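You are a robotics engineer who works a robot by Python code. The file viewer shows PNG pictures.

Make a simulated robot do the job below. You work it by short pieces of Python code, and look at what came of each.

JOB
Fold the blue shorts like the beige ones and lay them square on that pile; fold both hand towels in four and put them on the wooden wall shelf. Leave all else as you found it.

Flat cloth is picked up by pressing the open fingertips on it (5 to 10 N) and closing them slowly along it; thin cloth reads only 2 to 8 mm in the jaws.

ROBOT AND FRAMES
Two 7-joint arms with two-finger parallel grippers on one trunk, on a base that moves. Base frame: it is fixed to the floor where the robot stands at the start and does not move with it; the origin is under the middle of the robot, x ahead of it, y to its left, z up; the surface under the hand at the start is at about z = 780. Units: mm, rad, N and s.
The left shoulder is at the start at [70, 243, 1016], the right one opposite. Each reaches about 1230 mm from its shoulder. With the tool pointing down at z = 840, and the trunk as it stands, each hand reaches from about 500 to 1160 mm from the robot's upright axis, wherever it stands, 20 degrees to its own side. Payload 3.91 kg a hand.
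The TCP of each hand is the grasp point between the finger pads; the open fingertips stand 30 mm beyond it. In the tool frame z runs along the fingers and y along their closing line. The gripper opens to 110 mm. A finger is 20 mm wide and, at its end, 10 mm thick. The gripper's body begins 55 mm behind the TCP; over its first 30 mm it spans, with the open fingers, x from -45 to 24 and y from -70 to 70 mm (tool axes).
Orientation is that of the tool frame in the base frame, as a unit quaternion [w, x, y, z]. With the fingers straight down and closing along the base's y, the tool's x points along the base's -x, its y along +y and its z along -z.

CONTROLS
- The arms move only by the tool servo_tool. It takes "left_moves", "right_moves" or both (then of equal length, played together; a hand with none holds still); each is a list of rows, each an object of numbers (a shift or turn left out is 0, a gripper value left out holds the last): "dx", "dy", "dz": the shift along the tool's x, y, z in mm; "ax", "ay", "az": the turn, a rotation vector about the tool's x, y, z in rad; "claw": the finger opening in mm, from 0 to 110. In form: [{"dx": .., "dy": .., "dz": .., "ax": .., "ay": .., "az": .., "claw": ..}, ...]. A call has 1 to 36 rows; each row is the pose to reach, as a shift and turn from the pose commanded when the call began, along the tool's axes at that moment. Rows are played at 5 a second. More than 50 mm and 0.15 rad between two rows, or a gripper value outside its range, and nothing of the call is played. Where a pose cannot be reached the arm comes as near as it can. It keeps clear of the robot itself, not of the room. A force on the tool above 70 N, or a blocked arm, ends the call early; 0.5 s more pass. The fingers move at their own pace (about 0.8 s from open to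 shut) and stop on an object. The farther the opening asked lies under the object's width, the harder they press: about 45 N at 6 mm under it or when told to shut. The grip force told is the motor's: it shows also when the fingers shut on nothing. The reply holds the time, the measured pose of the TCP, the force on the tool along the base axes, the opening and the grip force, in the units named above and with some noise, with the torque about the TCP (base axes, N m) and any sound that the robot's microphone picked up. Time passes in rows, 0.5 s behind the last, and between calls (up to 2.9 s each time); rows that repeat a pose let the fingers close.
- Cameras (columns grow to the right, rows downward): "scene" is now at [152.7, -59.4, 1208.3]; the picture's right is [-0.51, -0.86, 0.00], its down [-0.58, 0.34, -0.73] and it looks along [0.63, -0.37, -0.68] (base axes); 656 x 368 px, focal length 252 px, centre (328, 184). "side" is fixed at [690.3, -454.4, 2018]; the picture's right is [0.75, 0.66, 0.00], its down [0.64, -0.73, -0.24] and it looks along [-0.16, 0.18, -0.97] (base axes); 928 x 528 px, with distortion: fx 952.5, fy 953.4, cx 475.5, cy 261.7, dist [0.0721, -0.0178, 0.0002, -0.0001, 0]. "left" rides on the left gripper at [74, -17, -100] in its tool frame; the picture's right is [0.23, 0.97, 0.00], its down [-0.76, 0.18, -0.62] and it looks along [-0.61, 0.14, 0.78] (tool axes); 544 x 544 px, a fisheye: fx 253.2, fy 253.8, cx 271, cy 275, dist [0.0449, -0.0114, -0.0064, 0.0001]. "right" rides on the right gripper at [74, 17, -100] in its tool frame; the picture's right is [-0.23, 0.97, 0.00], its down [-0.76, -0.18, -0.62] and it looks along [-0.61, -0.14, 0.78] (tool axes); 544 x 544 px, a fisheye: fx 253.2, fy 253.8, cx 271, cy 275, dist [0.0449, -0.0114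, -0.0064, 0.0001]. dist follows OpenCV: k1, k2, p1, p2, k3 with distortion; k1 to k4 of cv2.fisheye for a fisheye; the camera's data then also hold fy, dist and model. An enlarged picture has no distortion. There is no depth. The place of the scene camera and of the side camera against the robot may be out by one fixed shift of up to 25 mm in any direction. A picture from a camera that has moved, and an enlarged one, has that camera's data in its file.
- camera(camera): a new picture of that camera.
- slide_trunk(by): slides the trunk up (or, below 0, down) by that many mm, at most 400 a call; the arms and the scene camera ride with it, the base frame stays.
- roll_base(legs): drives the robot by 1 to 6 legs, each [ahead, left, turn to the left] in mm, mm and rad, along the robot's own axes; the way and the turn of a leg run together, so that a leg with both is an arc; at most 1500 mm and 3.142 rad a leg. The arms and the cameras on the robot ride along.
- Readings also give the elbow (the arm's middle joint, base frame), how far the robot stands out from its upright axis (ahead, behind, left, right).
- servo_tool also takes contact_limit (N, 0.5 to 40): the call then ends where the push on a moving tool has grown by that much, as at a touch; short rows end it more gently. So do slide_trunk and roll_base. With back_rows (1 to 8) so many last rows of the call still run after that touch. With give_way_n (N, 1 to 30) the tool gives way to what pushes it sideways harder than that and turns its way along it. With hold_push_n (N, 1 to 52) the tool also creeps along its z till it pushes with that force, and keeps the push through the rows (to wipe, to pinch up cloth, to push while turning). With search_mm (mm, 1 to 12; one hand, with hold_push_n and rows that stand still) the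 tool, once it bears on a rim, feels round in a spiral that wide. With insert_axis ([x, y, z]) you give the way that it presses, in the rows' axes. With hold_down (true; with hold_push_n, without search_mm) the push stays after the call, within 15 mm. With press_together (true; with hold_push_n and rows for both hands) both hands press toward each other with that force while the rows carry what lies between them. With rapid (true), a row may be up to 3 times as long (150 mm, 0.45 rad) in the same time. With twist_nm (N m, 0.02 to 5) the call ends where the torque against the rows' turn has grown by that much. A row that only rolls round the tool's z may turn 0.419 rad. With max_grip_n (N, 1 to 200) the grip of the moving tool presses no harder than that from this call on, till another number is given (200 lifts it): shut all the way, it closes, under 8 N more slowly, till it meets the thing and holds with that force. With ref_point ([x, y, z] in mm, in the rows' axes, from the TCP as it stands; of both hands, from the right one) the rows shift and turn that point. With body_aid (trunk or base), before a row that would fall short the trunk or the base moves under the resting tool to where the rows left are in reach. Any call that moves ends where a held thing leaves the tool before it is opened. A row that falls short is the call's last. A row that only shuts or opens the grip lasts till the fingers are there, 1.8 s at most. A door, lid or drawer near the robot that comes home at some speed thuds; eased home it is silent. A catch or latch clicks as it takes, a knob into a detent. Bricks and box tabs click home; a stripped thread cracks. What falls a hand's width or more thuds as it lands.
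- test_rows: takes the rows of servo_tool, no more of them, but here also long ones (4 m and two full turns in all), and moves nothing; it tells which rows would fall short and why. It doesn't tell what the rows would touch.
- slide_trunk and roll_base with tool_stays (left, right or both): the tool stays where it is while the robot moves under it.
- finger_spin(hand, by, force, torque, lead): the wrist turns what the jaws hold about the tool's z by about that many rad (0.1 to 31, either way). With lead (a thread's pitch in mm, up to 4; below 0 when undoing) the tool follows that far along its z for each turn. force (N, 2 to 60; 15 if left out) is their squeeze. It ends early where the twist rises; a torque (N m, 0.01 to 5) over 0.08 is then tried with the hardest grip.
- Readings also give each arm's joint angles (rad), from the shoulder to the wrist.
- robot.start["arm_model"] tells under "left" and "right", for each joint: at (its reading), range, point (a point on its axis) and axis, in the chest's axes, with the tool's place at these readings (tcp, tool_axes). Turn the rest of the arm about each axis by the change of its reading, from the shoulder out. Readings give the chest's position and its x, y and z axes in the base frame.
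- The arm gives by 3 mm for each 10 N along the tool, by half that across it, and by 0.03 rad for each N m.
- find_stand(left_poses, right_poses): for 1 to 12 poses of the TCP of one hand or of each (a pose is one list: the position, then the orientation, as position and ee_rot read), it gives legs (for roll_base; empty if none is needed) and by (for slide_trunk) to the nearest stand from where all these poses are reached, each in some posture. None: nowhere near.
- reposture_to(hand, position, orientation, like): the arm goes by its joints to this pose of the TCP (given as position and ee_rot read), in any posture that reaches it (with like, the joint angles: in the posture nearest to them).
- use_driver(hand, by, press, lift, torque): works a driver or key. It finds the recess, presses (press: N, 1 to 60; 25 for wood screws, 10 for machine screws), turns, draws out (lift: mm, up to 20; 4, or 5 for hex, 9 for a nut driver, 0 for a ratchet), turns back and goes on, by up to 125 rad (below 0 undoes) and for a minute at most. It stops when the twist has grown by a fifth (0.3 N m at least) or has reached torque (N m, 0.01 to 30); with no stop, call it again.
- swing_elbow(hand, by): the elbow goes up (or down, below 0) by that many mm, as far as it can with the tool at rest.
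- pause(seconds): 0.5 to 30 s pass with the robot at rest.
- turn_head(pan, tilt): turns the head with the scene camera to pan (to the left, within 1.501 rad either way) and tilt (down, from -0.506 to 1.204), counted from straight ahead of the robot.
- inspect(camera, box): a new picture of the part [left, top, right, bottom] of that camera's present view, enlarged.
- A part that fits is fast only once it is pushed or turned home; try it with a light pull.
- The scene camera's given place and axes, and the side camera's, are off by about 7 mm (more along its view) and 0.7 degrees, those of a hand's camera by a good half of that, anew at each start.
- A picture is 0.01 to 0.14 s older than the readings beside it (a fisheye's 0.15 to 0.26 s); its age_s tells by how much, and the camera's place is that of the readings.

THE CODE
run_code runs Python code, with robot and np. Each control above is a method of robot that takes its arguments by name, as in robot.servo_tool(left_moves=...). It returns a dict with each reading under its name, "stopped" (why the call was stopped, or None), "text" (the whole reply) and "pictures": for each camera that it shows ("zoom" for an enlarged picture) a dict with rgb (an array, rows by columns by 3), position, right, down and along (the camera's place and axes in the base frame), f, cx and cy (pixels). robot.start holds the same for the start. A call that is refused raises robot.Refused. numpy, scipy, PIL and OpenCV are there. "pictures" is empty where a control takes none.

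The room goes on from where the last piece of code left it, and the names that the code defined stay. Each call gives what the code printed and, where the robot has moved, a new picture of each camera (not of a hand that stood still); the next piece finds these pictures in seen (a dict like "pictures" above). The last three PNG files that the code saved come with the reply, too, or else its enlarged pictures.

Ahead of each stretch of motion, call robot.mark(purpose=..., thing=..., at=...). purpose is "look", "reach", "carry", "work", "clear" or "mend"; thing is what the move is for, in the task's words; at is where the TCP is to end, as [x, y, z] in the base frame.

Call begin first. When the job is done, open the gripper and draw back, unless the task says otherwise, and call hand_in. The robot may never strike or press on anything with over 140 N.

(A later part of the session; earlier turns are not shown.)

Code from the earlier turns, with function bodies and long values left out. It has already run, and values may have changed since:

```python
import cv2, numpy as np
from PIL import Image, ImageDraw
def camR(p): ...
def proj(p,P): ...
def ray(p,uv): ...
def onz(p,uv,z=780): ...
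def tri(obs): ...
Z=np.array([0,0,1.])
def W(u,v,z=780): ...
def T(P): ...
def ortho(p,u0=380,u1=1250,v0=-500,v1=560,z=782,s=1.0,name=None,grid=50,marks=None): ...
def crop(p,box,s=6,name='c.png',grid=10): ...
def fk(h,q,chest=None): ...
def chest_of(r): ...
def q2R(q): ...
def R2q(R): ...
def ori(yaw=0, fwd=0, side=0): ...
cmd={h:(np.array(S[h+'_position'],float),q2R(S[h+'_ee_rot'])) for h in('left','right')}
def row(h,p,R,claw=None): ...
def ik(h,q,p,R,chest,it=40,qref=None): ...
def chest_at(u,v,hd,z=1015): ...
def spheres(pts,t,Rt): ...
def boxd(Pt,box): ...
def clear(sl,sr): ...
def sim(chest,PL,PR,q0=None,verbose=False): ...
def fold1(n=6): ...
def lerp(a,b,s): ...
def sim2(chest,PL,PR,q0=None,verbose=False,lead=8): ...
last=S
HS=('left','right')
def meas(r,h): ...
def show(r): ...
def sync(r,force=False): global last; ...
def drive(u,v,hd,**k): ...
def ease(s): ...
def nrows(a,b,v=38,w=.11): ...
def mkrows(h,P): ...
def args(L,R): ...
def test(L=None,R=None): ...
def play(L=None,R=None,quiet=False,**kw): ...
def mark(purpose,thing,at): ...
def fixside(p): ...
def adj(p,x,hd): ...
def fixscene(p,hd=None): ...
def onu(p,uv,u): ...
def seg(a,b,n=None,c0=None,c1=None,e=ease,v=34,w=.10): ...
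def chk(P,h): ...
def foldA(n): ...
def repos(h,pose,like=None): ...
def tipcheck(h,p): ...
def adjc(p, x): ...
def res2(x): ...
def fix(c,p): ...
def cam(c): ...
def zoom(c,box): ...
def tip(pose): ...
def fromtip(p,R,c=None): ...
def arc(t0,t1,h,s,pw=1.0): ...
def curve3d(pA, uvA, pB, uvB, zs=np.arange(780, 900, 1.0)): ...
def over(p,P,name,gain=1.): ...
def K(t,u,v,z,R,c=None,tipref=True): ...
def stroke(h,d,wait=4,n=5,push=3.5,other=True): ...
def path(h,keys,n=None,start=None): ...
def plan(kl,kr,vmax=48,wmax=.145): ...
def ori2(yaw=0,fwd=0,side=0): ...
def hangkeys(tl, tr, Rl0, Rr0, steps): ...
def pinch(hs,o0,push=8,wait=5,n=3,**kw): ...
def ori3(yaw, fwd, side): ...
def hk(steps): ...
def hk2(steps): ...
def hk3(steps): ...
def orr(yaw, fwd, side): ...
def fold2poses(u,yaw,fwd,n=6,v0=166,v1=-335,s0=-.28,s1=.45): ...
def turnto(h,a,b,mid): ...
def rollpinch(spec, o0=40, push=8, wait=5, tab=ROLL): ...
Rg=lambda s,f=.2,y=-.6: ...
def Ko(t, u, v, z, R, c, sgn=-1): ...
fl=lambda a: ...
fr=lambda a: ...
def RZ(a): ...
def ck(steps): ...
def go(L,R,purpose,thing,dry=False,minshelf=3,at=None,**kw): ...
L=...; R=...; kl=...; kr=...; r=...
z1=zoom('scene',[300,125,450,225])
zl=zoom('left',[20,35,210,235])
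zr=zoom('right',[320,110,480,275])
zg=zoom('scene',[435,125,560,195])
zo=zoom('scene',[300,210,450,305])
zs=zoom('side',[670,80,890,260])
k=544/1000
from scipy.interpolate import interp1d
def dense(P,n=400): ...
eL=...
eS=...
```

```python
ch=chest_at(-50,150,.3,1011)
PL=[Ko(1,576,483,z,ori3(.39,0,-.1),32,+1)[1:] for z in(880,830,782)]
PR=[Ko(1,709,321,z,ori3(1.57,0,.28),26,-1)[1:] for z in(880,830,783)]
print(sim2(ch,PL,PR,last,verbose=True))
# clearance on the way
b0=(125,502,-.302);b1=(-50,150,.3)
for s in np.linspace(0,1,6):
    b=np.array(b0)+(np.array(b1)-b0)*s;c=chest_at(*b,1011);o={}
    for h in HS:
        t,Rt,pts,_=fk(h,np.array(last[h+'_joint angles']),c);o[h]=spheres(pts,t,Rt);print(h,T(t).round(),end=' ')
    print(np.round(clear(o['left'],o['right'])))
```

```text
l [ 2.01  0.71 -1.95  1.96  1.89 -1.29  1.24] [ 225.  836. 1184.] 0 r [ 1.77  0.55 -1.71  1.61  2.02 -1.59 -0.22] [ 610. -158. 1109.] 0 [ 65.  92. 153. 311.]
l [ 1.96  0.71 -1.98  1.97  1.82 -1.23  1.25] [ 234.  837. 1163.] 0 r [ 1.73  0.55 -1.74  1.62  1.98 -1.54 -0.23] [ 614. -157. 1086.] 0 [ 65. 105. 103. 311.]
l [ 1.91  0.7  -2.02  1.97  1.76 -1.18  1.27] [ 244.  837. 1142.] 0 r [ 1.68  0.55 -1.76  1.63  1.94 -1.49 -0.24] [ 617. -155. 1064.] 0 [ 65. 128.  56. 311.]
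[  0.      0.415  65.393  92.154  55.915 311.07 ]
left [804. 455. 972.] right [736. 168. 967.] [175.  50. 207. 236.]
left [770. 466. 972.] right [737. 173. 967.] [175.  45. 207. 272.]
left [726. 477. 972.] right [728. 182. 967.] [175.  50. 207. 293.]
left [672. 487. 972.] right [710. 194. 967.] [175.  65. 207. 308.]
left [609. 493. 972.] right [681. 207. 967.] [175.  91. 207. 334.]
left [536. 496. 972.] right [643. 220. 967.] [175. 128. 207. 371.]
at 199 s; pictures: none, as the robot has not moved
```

```python
mark('reach','orange hand towel',W(549,495,960))
r=drive(-50,150,.3)
def view(name,items,w=700):
    ims=[]
    for z in items:
        a=z['rgb'] if isinstance(z,dict) else z
        ims.append(cv2.resize(np.ascontiguousarray(a),(int(a.shape[1]*w/a.shape[0]),w),interpolation=cv2.INTER_CUBIC))
    Image.fromarray(np.hstack(ims)).save(name)
def zat(c,P,half):
    p=cam(c);x,y=proj(p,np.array([P]))[0];H,Wd=p['rgb'].shape[:2];hx=half*Wd/H
    x=np.clip(x,hx,Wd-hx-1);y=np.clip(y,half,H-half-1)
    return zoom(c,[x-hx,y-half,x+hx,y+half])
zl=zat('left',W(580,465,785),70);zr=zat('right',W(690,324,790),70)
view('f4.png',[zl,zr])
print(proj(zl,np.array([W(578,478,785)]))*700/544,proj(zr,np.array([W(706,325,785)]))*700/544+[700,0])
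```

```text
left uvz [547.3 495.8 959.8] z-axis [ 0.03  0.02 -1.  ] y-axis [0.52 0.85 0.03] F [0.5, -0.3, 0.0] open 39.8 grip 0.2 q [ 2.06  0.78 -1.87  2.04  1.86 -1.47  0.34] elbow [ 188.  851. 1192.]
right uvz [654.9 221.7 953.9] z-axis [-0.29  0.05 -0.95] y-axis [-0.94  0.16  0.3 ] F [0.8, -0.5, -0.4] open 40.2 grip 0.1 q [ 1.86  0.77 -1.7   1.87  2.09 -1.59 -0.01] elbow [ 576. -275. 1126.]
base [-48. 149.] 0.303 chest z 1010.7 stopped: None t 201.5
[[411.809 370.139]] [[1012.543  376.719]]
at 202 s; pictures: scene, right, left, side, f4.png
```

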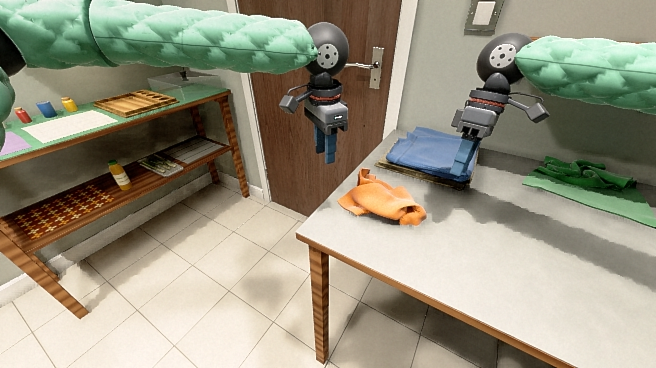

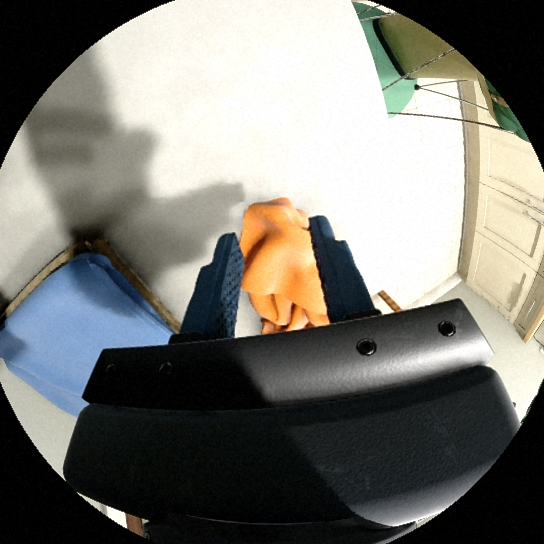

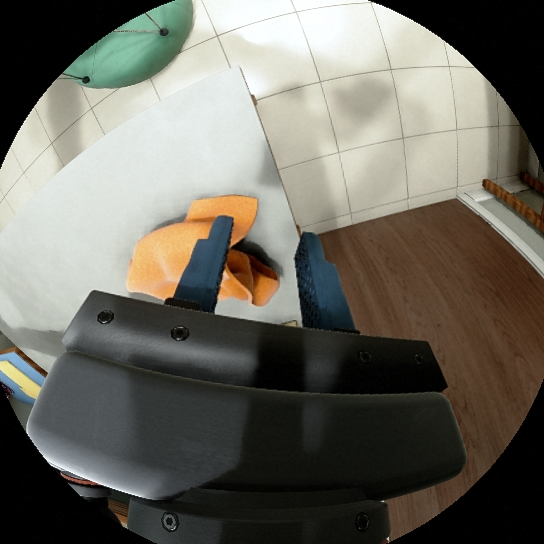

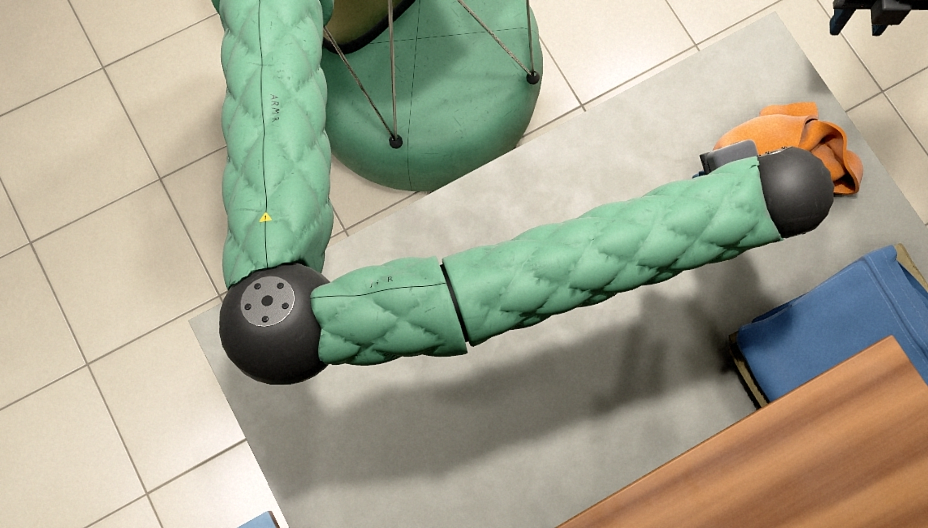

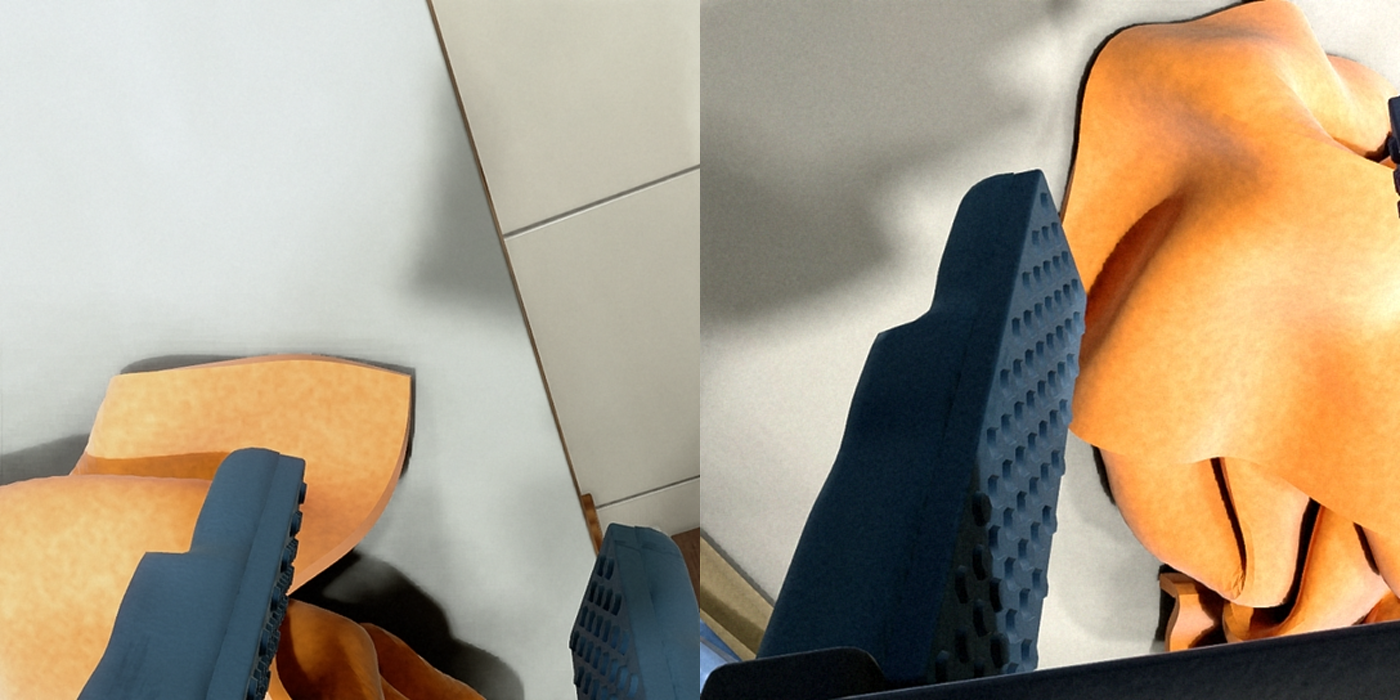

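```python
kl=[Ko(5,570,490,860,ori3(0.1,0,-.06),34,+1),Ko(9,575,483,815,ori3(.39,0,-.09),32,+1)]
kr=[Ko(5,708,295,880,ori3(1.52,0,.28),30,-1),Ko(9,710,321,825,ori3(1.57,0,.28),26,-1)]
L,R=plan(kl,kr)
r=go(L,R,'reach','orange hand towel')
def fmark(z,h,ztab=785):
    # draws where the finger tips' inner edges would land straight down
    im=np.ascontiguousarray(z['rgb']).copy();p,R=meas(last,h);o=last[h+'_opening']+3
    for s,col in((-1,(255,0,0)),(1,(0,0,255))):
        pts=[p+R[:,2]*30+s*R[:,1]*(o/2+t)+R[:,0]*x for t,x in((0,-10),(0,10),(10,10),(10,-10))]
        pts=np.array(pts);pts[:,2]=ztab
        cv2.polylines(im,[proj(z,pts).round().astype(np.int32)],True,col,1)
    return im
zl=zat('left',W(580,465,785),70);zr=zat('right',W(695,324,790),70)
view('f5.png',[fmark(zl,'left'),fmark(zr,'right')])
```

```text
left [16.6, 0.144, 11.0] right [21.3, 0.026, 11.0] TEST every row is in reach
err,limit,arms,shelf,table,wall [  0.     0.42  66.46  91.01  89.15 310.07]
left uvz [581.6 469.2 846. ] z-axis [ 0.03 -0.08 -1.  ] y-axis [-0.38  0.92 -0.09] F [0.5, -0.4, -0.1] open 33.5 grip 0.1 q [ 1.96  0.72 -1.98  2.    1.79 -1.23  1.28] elbow [ 232.  837. 1161.]
right uvz [704.  320.3 857.8] z-axis [-0.28 -0.   -0.96] y-axis [-0.96  0.01  0.28] F [0.7, -0.2, -0.4] open 26.9 grip 0.0 q [ 1.74  0.56 -1.73  1.66  1.97 -1.54 -0.2 ] elbow [ 618. -167. 1086.]
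base [-48. 150.] 0.301 chest z 1010.7 stopped: None t 204.8
{"left joints allow a turn about the tool's z of": [4.189, -1.745], "right joints allow a turn about the tool's z of": [3.665, -2.793]}
at 205 s; pictures: scene, right, left, side, f5.png
```

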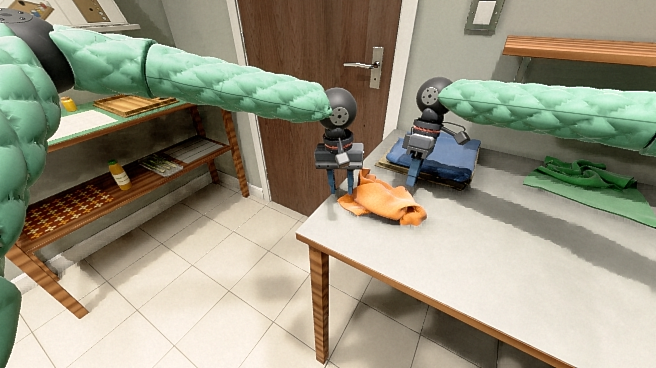

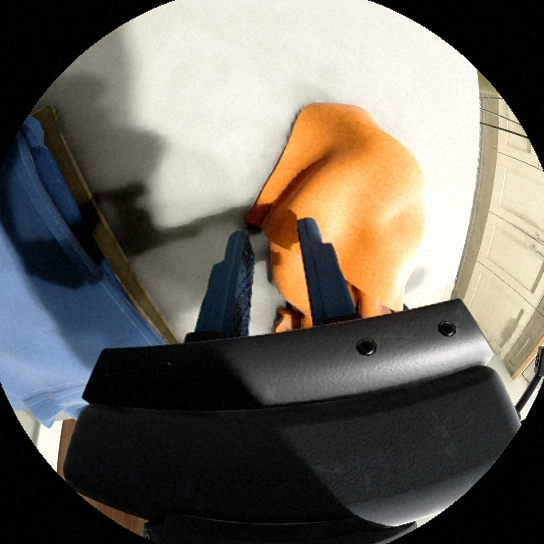

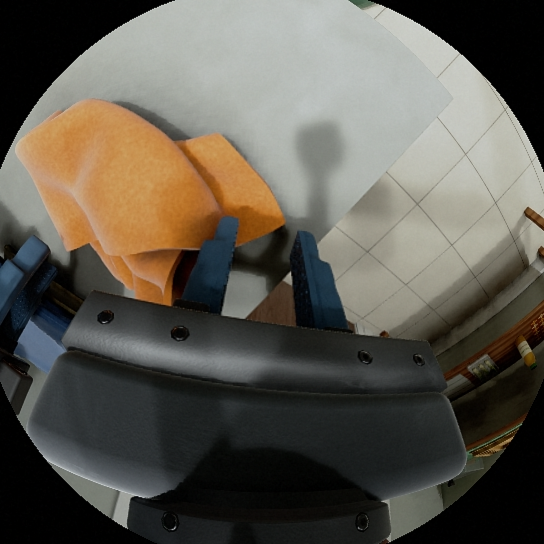

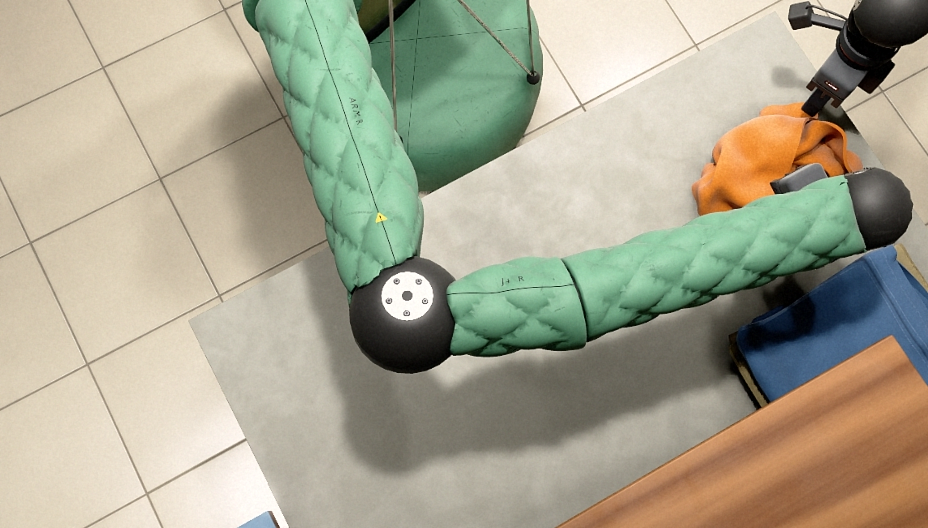

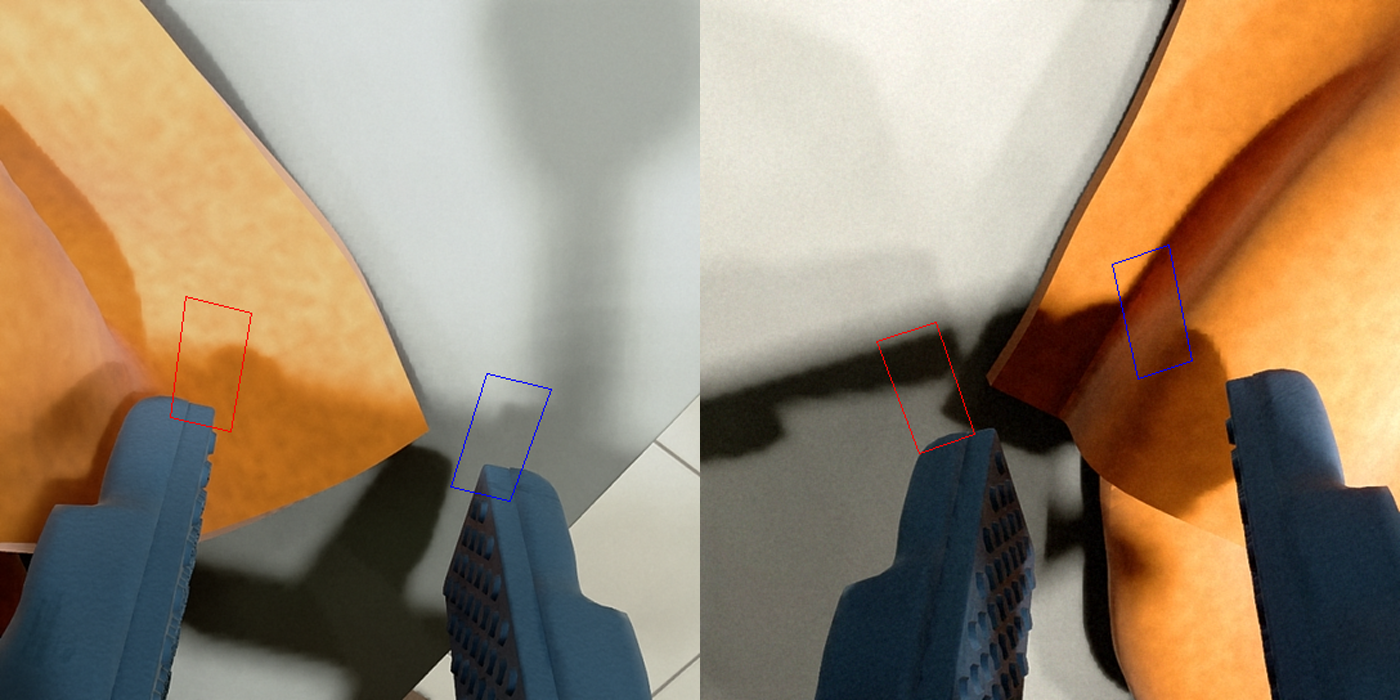

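```python
def edgepinch(spec,push=8,wait=4,z0=780.5):
    # spec: hand -> (u,v,yaw,fwd,sgn,[(claw,roll)...]); the outer finger stays where it is
    P={}
    for h,(u,v,yaw,fwd,sgn,tab) in spec.items():
        f=lambda c,a:Ko(0,u,v,z0+10*np.sin(a)+10*abs(np.sin(fwd)),ori3(yaw,fwd,-sgn*a),c,sgn)[1:]
        P[h]=[f(*tab[0])]*wait+[f(c,a) for c,a in tab[1:]]
    r=play(P.get('left'),P.get('right'),hold_push_n=push)
    for h in spec:
        m=meas(r,h);cmd[h]=(m[0]+2.5*m[1][:,2],cmd[h][1])
    return r
tl=[(32,.08),(26,.09),(20,.11),(14,.135),(7,.18),(0,.25),(0,.25)]
tr=[(26,.28),(22,.22),(17,.16),(12,.15),(6,.19),(0,.25),(0,.25)]
kl=[Ko(4,575.5,482.5,783,ori3(.39,0,-.08),32,+1)]
kr=[Ko(2,712,321,802,ori3(1.57,0,.28),26,-1),Ko(4,710,321,785,ori3(1.57,0,.28),26,-1)]
L,R=plan(kl,kr)
r=go(L,R,'reach','orange hand towel')
r=edgepinch({'left':(575.5,482.5,.39,0,+1,tl),'right':(710,321,1.57,0,-1,tr)})
zl0=zat('left',tip(cmd['left']),70);zr0=zat('right',tip(cmd['right']),70)
view('f6.png',[zl0,zr0])
```

```text
left [11.1, 0.003, 4.0] right [14.0, 0.0, 4.0] TEST every row is in reach
err,limit,arms,shelf,table,wall [  0.     0.49  63.96 114.85  57.06 308.06]
left uvz [581.9 467.9 813.9] z-axis [ 0.03 -0.08 -1.  ] y-axis [-0.38  0.92 -0.08] F [0.0, -0.2, 0.7] open 33.5 grip 0.0 q [ 1.92  0.7  -2.    2.    1.75 -1.2   1.29] elbow [ 242.  835. 1147.]
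right uvz [704.5 320.2 817.3] z-axis [-0.28 -0.   -0.96] y-axis [-0.96 -0.    0.28] F [0.5, -0.1, 0.1] open 25.0 grip 0.1 q [ 1.7   0.56 -1.75  1.66  1.93 -1.5  -0.21] elbow [ 621. -164. 1067.]
base [-48. 150.] 0.301 chest z 1013.1 stopped: None t 206.5
{"left joints allow a turn about the tool's z of": [4.189, -1.745], "right joints allow a turn about the tool's z of": [3.665, -2.793]}
left uvz [575.3 484.7 812.2] z-axis [ 0.1  -0.24 -0.97] y-axis [-0.37  0.89 -0.26] F [0.3, -9.3, 12.0] open 3.1 grip 45.4 q [ 1.86  0.82 -1.96  2.02  1.76 -1.09  1.21] elbow [ 202.  869. 1115.]
right uvz [714.5 320.2 813.1] z-axis [-0.25 -0.   -0.97] y-axis [-0.97  0.    0.25] F [-1.5, 0.1, 11.7] open 6.2 grip 8.3 q [ 1.69  0.56 -1.75  1.64  1.9  -1.5  -0.22] elbow [ 623. -162. 1062.]
base [-48. 150.] 0.301 chest z 1013.3 stopped: None t 209.0
{"left joints allow a turn about the tool's z of": [4.189, -1.92], "right joints allow a turn about the tool's z of": [3.491, -2.793]}
at 209 s; pictures: scene, right, left, side, f6.png
```

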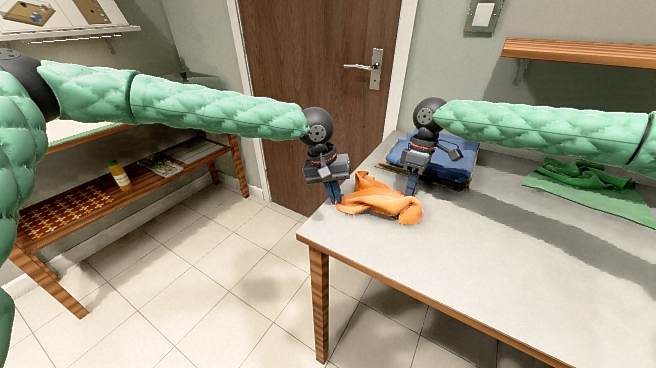

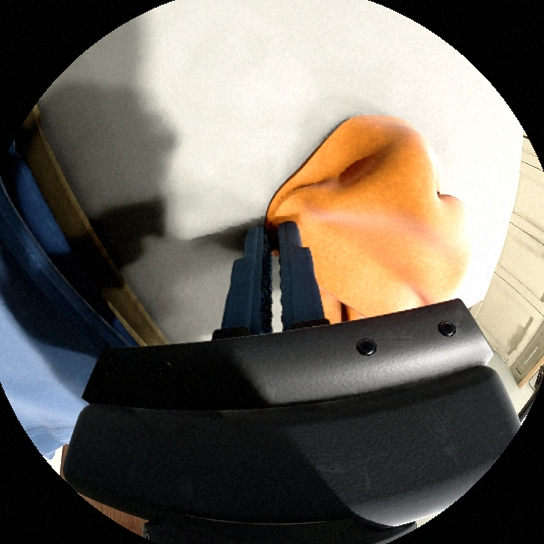

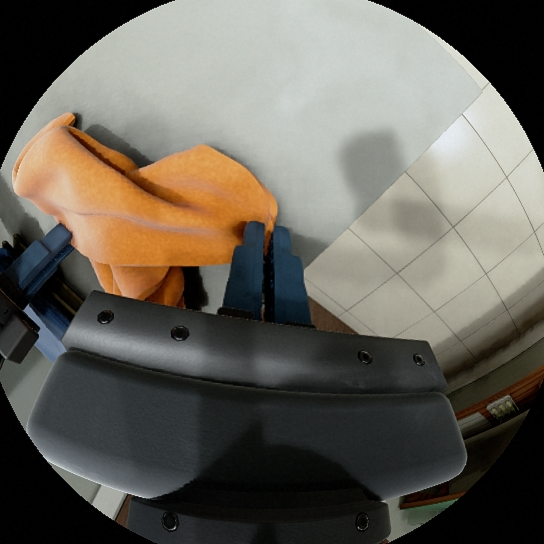

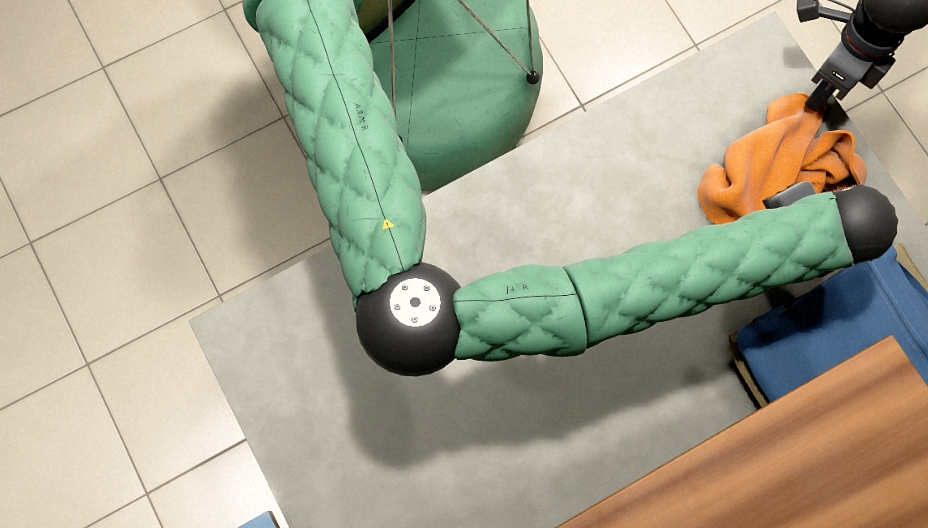

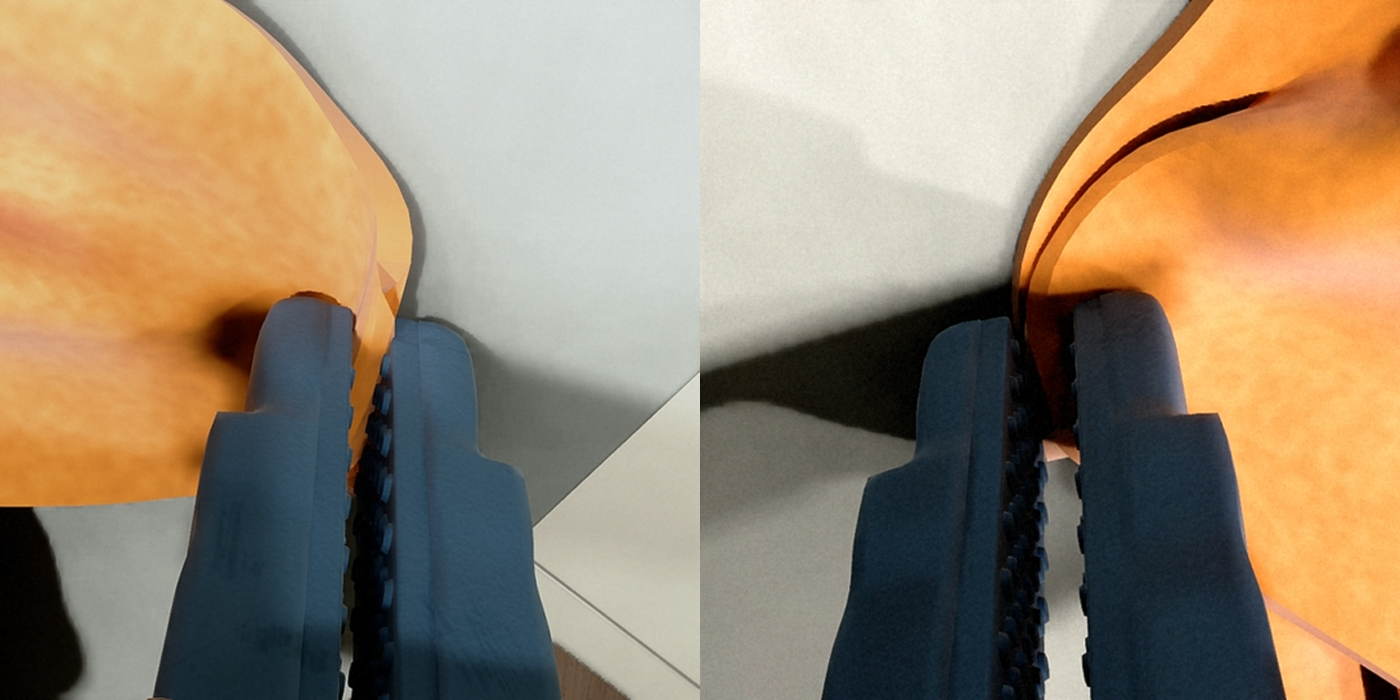

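```python
kl=[K(2,574,478,805,ori3(.38,0,-.2),0),K(7,548,440,905,ori3(.2,0,0),0)]
kr=[K(2,708,321,805,ori3(1.6,0,.2),0),K(7,735,320,905,ori3(2.1,0,0.05),0)]
L,R=plan(kl,kr)
r=go(L,R,'work','orange hand towel')
zl0=zat('left',tip(cmd['left']),90);zr0=zat('right',tip(cmd['right']),90)
view('f7.png',[zl0,zr0])
view('f8.png',[zat('scene',W(630,380,850),50)])
```

```text
left [29.9, 0.072, 7.0] right [27.1, 0.144, 7.0] TEST every row is in reach
err,limit,arms,shelf,table,wall [  0.     0.41  88.32  96.21  75.91 305.65]
left uvz [547.5 442.5 933. ] z-axis [ 0. -0. -1.] y-axis [-0.2   0.98 -0.  ] F [2.4, -3.1, 0.2] open 3.5 grip 45.4 q [ 2.06  0.7  -1.91  2.05  1.88 -1.39  1.16] elbow [ 225.  824. 1206.]
right uvz [737.  321.6 933.5] z-axis [-0.05 -0.03 -1.  ] y-axis [-0.86 -0.5   0.06] F [-1.8, 3.3, -0.2] open 3.1 grip 45.3 q [ 1.82  0.55 -1.68  1.66  1.82 -1.6  -0.7 ] elbow [ 612. -162. 1124.]
base [-48. 150.] 0.301 chest z 1010.5 stopped: None t 211.0
{"left joints allow a turn about the tool's z of": [4.189, -2.094], "right joints allow a turn about the tool's z of": [4.014, -2.269]}
at 211 s; pictures: scene, right, left, side, f7.png, f8.png
```

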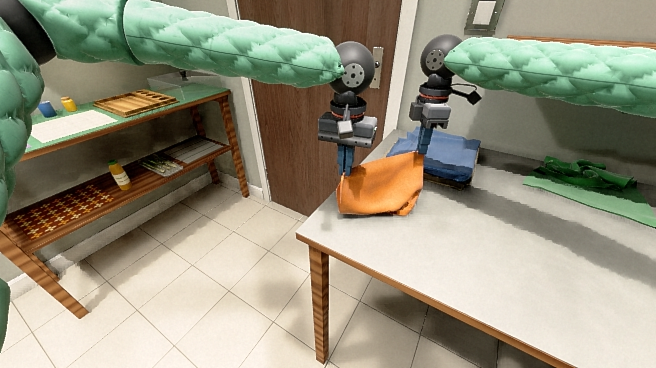

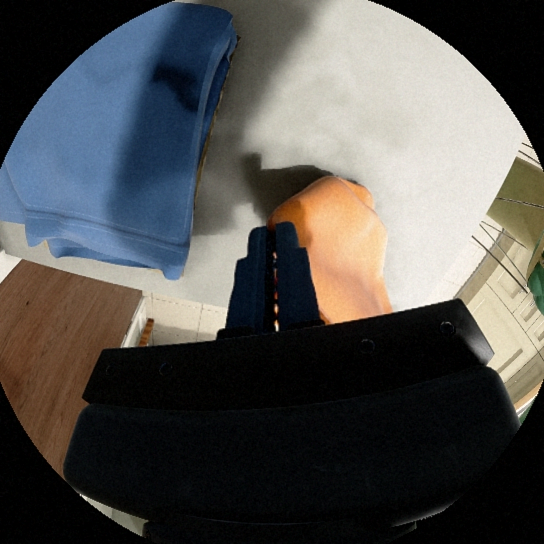

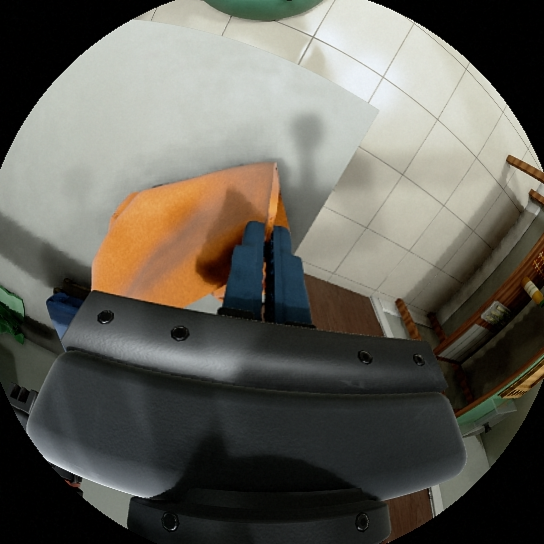

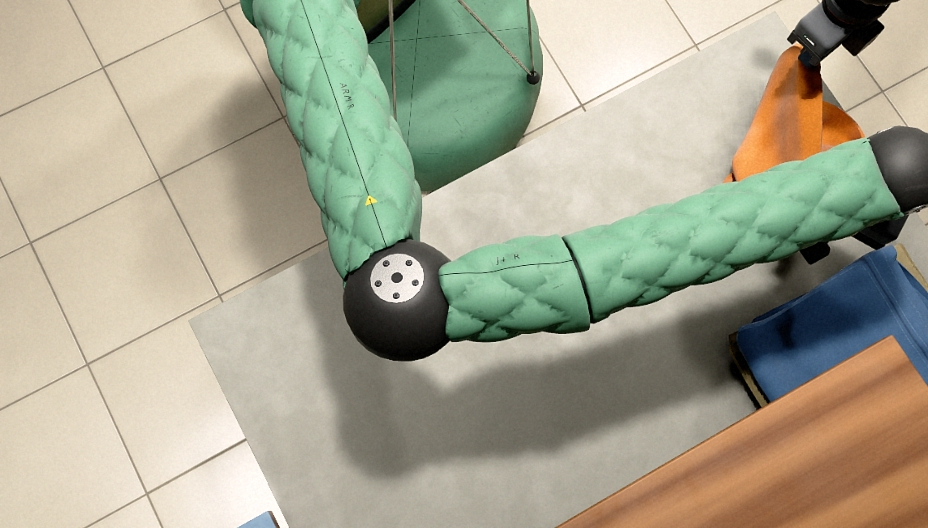

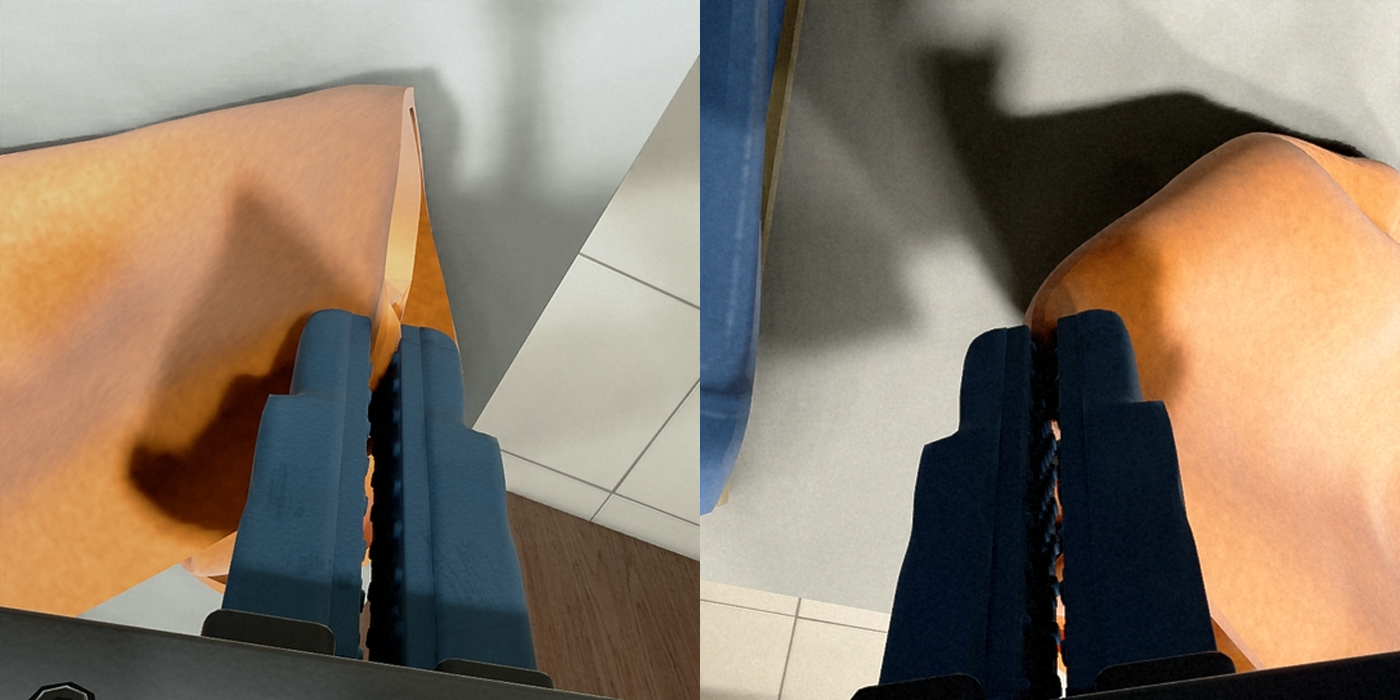

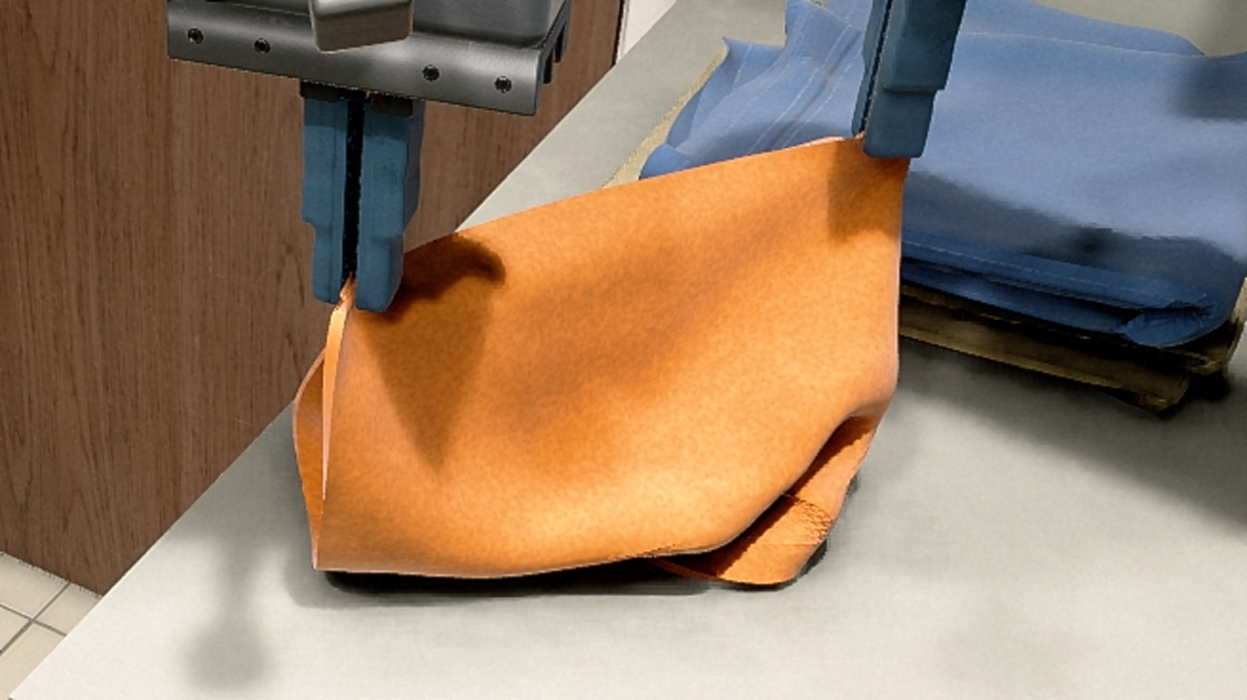

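```python
def pair(c,ang,d,z,RL,RR,cl=0):
    # c: middle (u,v); ang: direction from left grip to right grip, from +u toward +v
    e=np.array([np.cos(ang),np.sin(ang)])*d/2
    return fromtip(W(c[0]-e[0],c[1]-e[1],z),RL,cl),fromtip(W(c[0]+e[0],c[1]+e[1],z),RR,cl)
def keys2(lst):
    kl=[];kr=[]
    for t,*a in lst:
        l,r_=pair(*a);kl.append((t,*l));kr.append((t,*r_))
    return kl,kr
def gap(L,R): return np.round([np.linalg.norm(tip(a)-tip(b)) for a,b in zip(L,R)])
kl,kr=keys2([(3,(638,368),-.36,214,955,ori3(.2,0,0),ori3(2.45,0,0)),(7,(630,350),0,214,1015,ori3(.15,0,0),ori3(2.95,0,0))])
L,R=plan(kl,kr);print(gap(L,R))
r=go(L,R,'work','orange hand towel')
if r is not None and not r['stopped']:
    mark('work','orange hand towel',cmd['right'][0]+Z*190)
    r=robot.slide_trunk(by=190);sync(r,True);show(r)
view('f9.png',[zat('scene',W(630,350,1000),110)])
```

```text
[221. 218. 215. 213. 211. 211. 213. 214.]
left [23.4, 0.016, 8.0] right [19.2, 0.141, 8.0] TEST every row is in reach
err,limit,arms,shelf,table,wall [  0.     0.3   90.33  69.81 202.41 271.46]
left uvz [ 521.5  352.7 1042.5] z-axis [ 0. -0. -1.] y-axis [-0.15  0.99 -0.  ] F [0.7, -0.6, -0.3] open 3.1 grip 44.9 q [ 2.17  0.58 -1.78  2.04  2.06 -1.47  1.23] elbow [ 244.  772. 1271.]
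right uvz [ 738.4  349.6 1042.9] z-axis [-0. -0. -1.] y-axis [-0.19 -0.98  0.  ] F [0.0, 0.0, -0.5] open 3.1 grip 45.3 q [ 1.87  0.49 -1.56  1.57  1.83 -1.72 -1.55] elbow [ 609. -133. 1156.]
base [-48. 150.] 0.301 chest z 1010.5 stopped: None t 213.3
{"left joints allow a turn about the tool's z of": [4.363, -2.269], "right joints allow a turn about the tool's z of": [4.887, -1.396]}
left uvz [ 522.3  352.7 1231.5] z-axis [ 0. -0. -1.] y-axis [-0.15  0.99 -0.  ] F [1.1, -0.4, -0.1] open 3.1 grip 45.2 q [ 2.17  0.58 -1.79  2.04  2.06 -1.46  1.23] elbow [ 243.  772. 1463.]
right uvz [ 739.7  349.7 1231.9] z-axis [-0. -0. -1.] y-axis [-0.19 -0.98  0.  ] F [-0.5, 0.4, -0.7] open 3.1 grip 44.7 q [ 1.87  0.49 -1.56  1.57  1.83 -1.72 -1.55] elbow [ 608. -134. 1348.]
base [-48. 150.] 0.301 chest z 1201.0 stopped: None t 216.6
at 218 s; pictures: scene, right, left, side, f9.png
```

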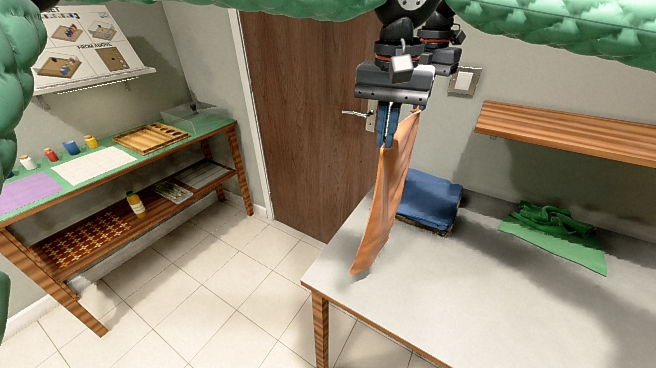

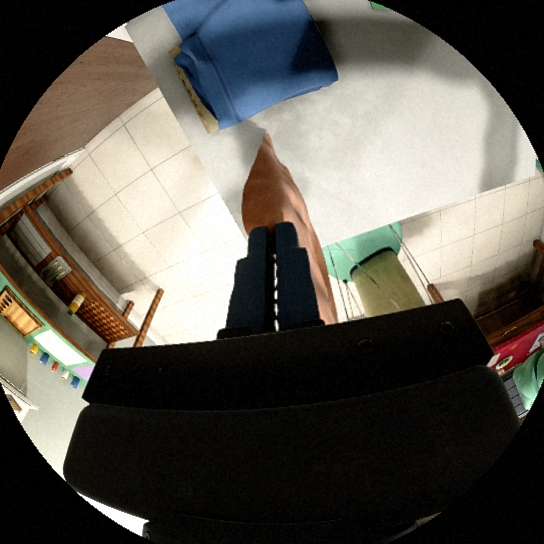

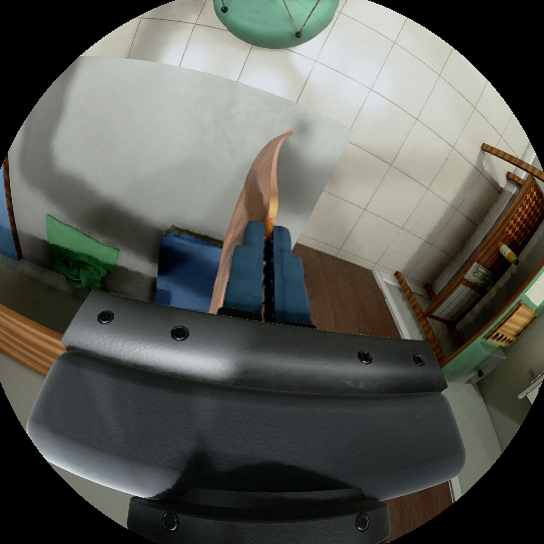

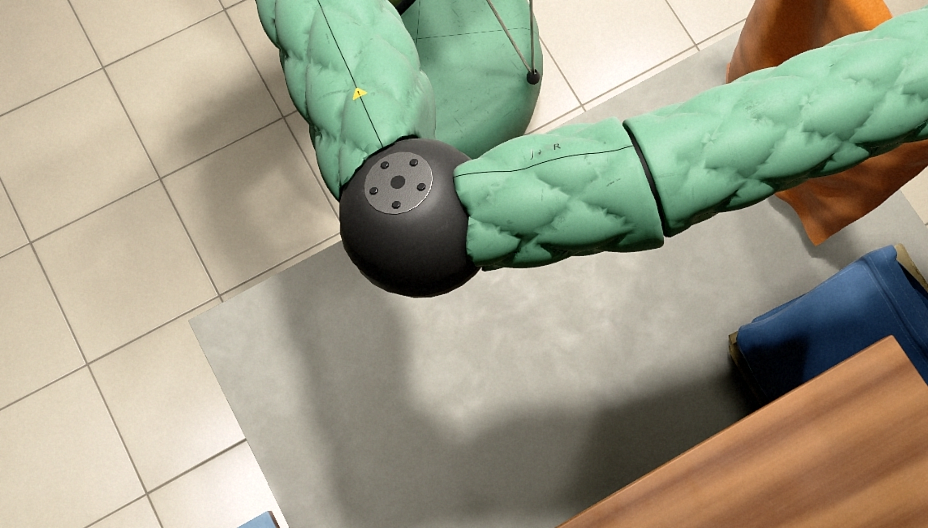

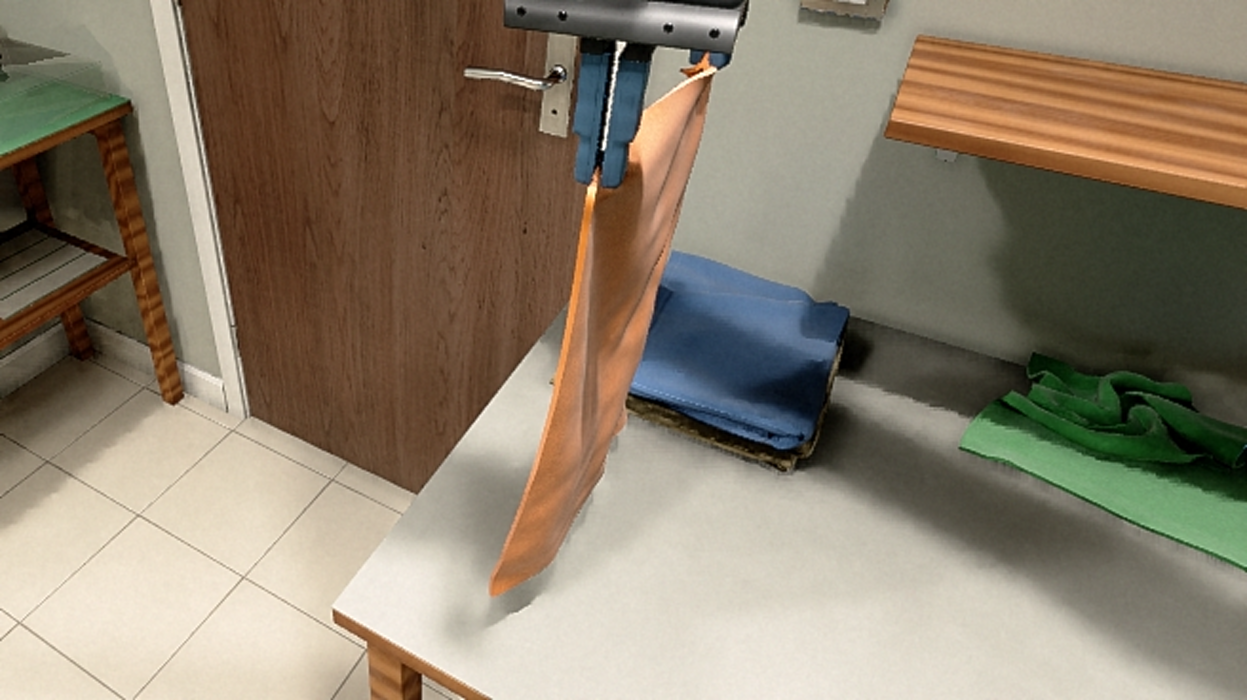

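```python
pc=cam('scene');pl=cam('left');pr=cam('right');ps=cam('side')
a,e=tri([(pc,(350.5,275)),(pl,(292,131))]);print('near bottom',T(a).round(),e)
b,e=tri([(pr,(267,131)),(ps,(815,245))]);print('far bottom',T(b).round(),e,np.linalg.norm(a-b))
print(T(tip(meas(last,'left'))),T(tip(meas(last,'right'))))
view('g1.png',[zoom('left',[190,100,350,260]),zoom('right',[190,100,350,260])])
view('g2.png',[zoom('scene',[385,85,455,125]),],w=500)
```

```text
near bottom [489. 388. 820.] [1.8, 1.8]
far bottom [754. 351. 818.] [3.5, 3.5] 267.23573535620034
[ 522.394  352.631 1201.5  ] [ 739.578  349.543 1201.9  ]
at 220 s; pictures: g1.png, g2.png
```

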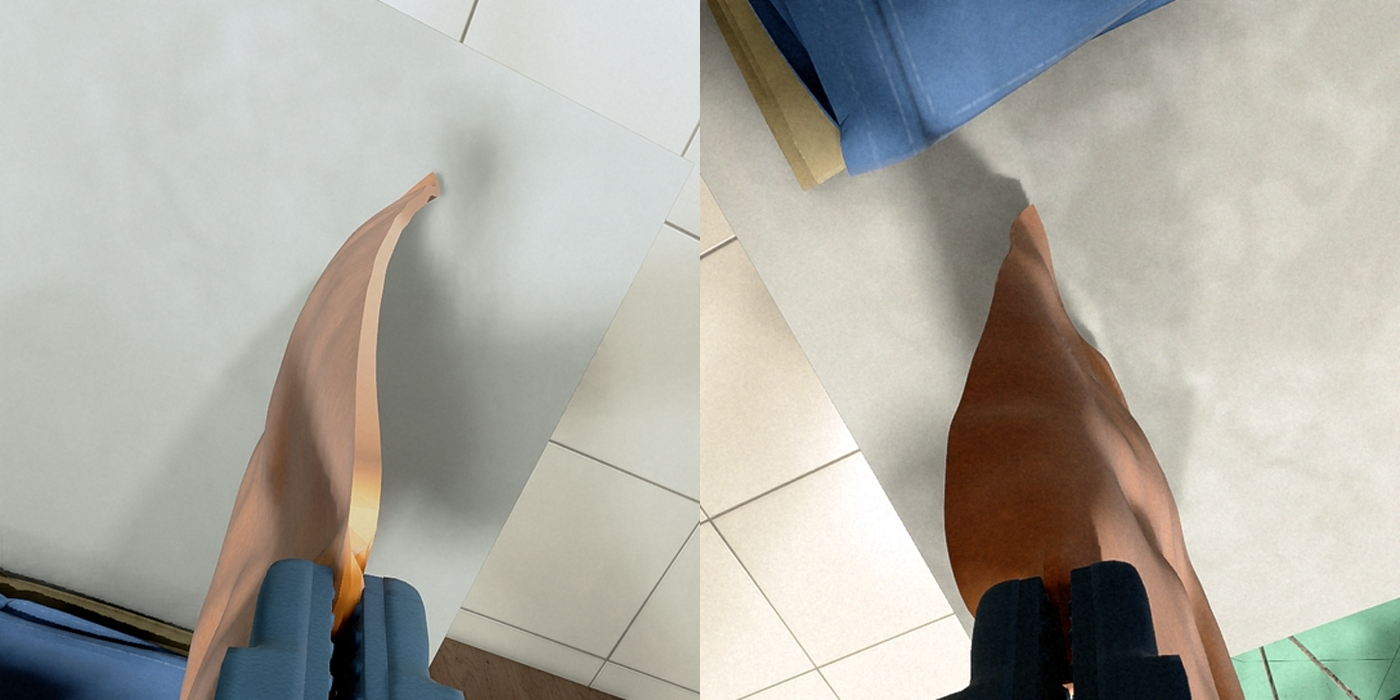

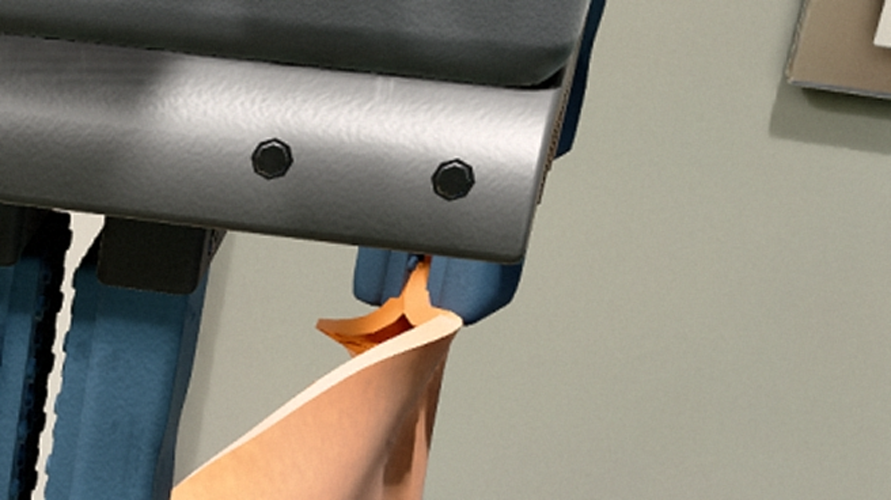

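```python
RL=cmd['left'][1];RR=cmd['right'][1]
kl,kr=keys2([(3,(631,300),0,218,1160,RL,RR),(7,(631,195),0,218,1070,RL,RR),(12,(631,75),0,218,962,RL,RR)])
L,R=plan(kl,kr);print(gap(L,R))
r=go(L,R,'work','orange hand towel')
ps=cam('side');pc=cam('scene');pl=cam('left');pr=cam('right')
view('g3.png',[ortho(ps,430,830,0,400,784,1.75),ortho(pc,430,830,0,400,784,1.75)])
view('g4.png',[ortho(pl,430,830,0,400,784,1.75),ortho(pr,430,830,0,400,784,1.75)])
```

```text
[217. 218. 218. 218. 218. 218. 218. 218. 218. 218. 218. 218.]
left [42.7, 0.0, 12.0] right [42.7, 0.0, 12.0] TEST every row is in reach
err,limit,arms,shelf,table,wall [  0.     0.31  99.79  24.97 234.99 267.97]
left uvz [519.9  75.7 992. ] z-axis [ 0. -0. -1.] y-axis [-0.15  0.99 -0.  ] F [1.0, -0.3, 0.4] open 3.1 grip 45.4 q [ 1.94  0.02 -1.91  1.95  1.81 -1.14  1.66] elbow [ 439.  532. 1386.]
right uvz [740.1  76.3 992.1] z-axis [-0. -0. -1.] y-axis [-0.19 -0.98  0.  ] F [-1.0, 0.2, 0.0] open 3.1 grip 45.1 q [ 1.66  1.   -1.7   1.94  1.59 -1.5  -1.71] elbow [ 530. -380. 1226.]
base [-48. 150.] 0.301 chest z 1200.5 stopped: None t 223.6
{"left joints allow a turn about the tool's z of": [4.538, -1.745], "right joints allow a turn about the tool's z of": [4.712, -1.222]}
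at 224 s; pictures: scene, right, left, side, g3.png, g4.png
```

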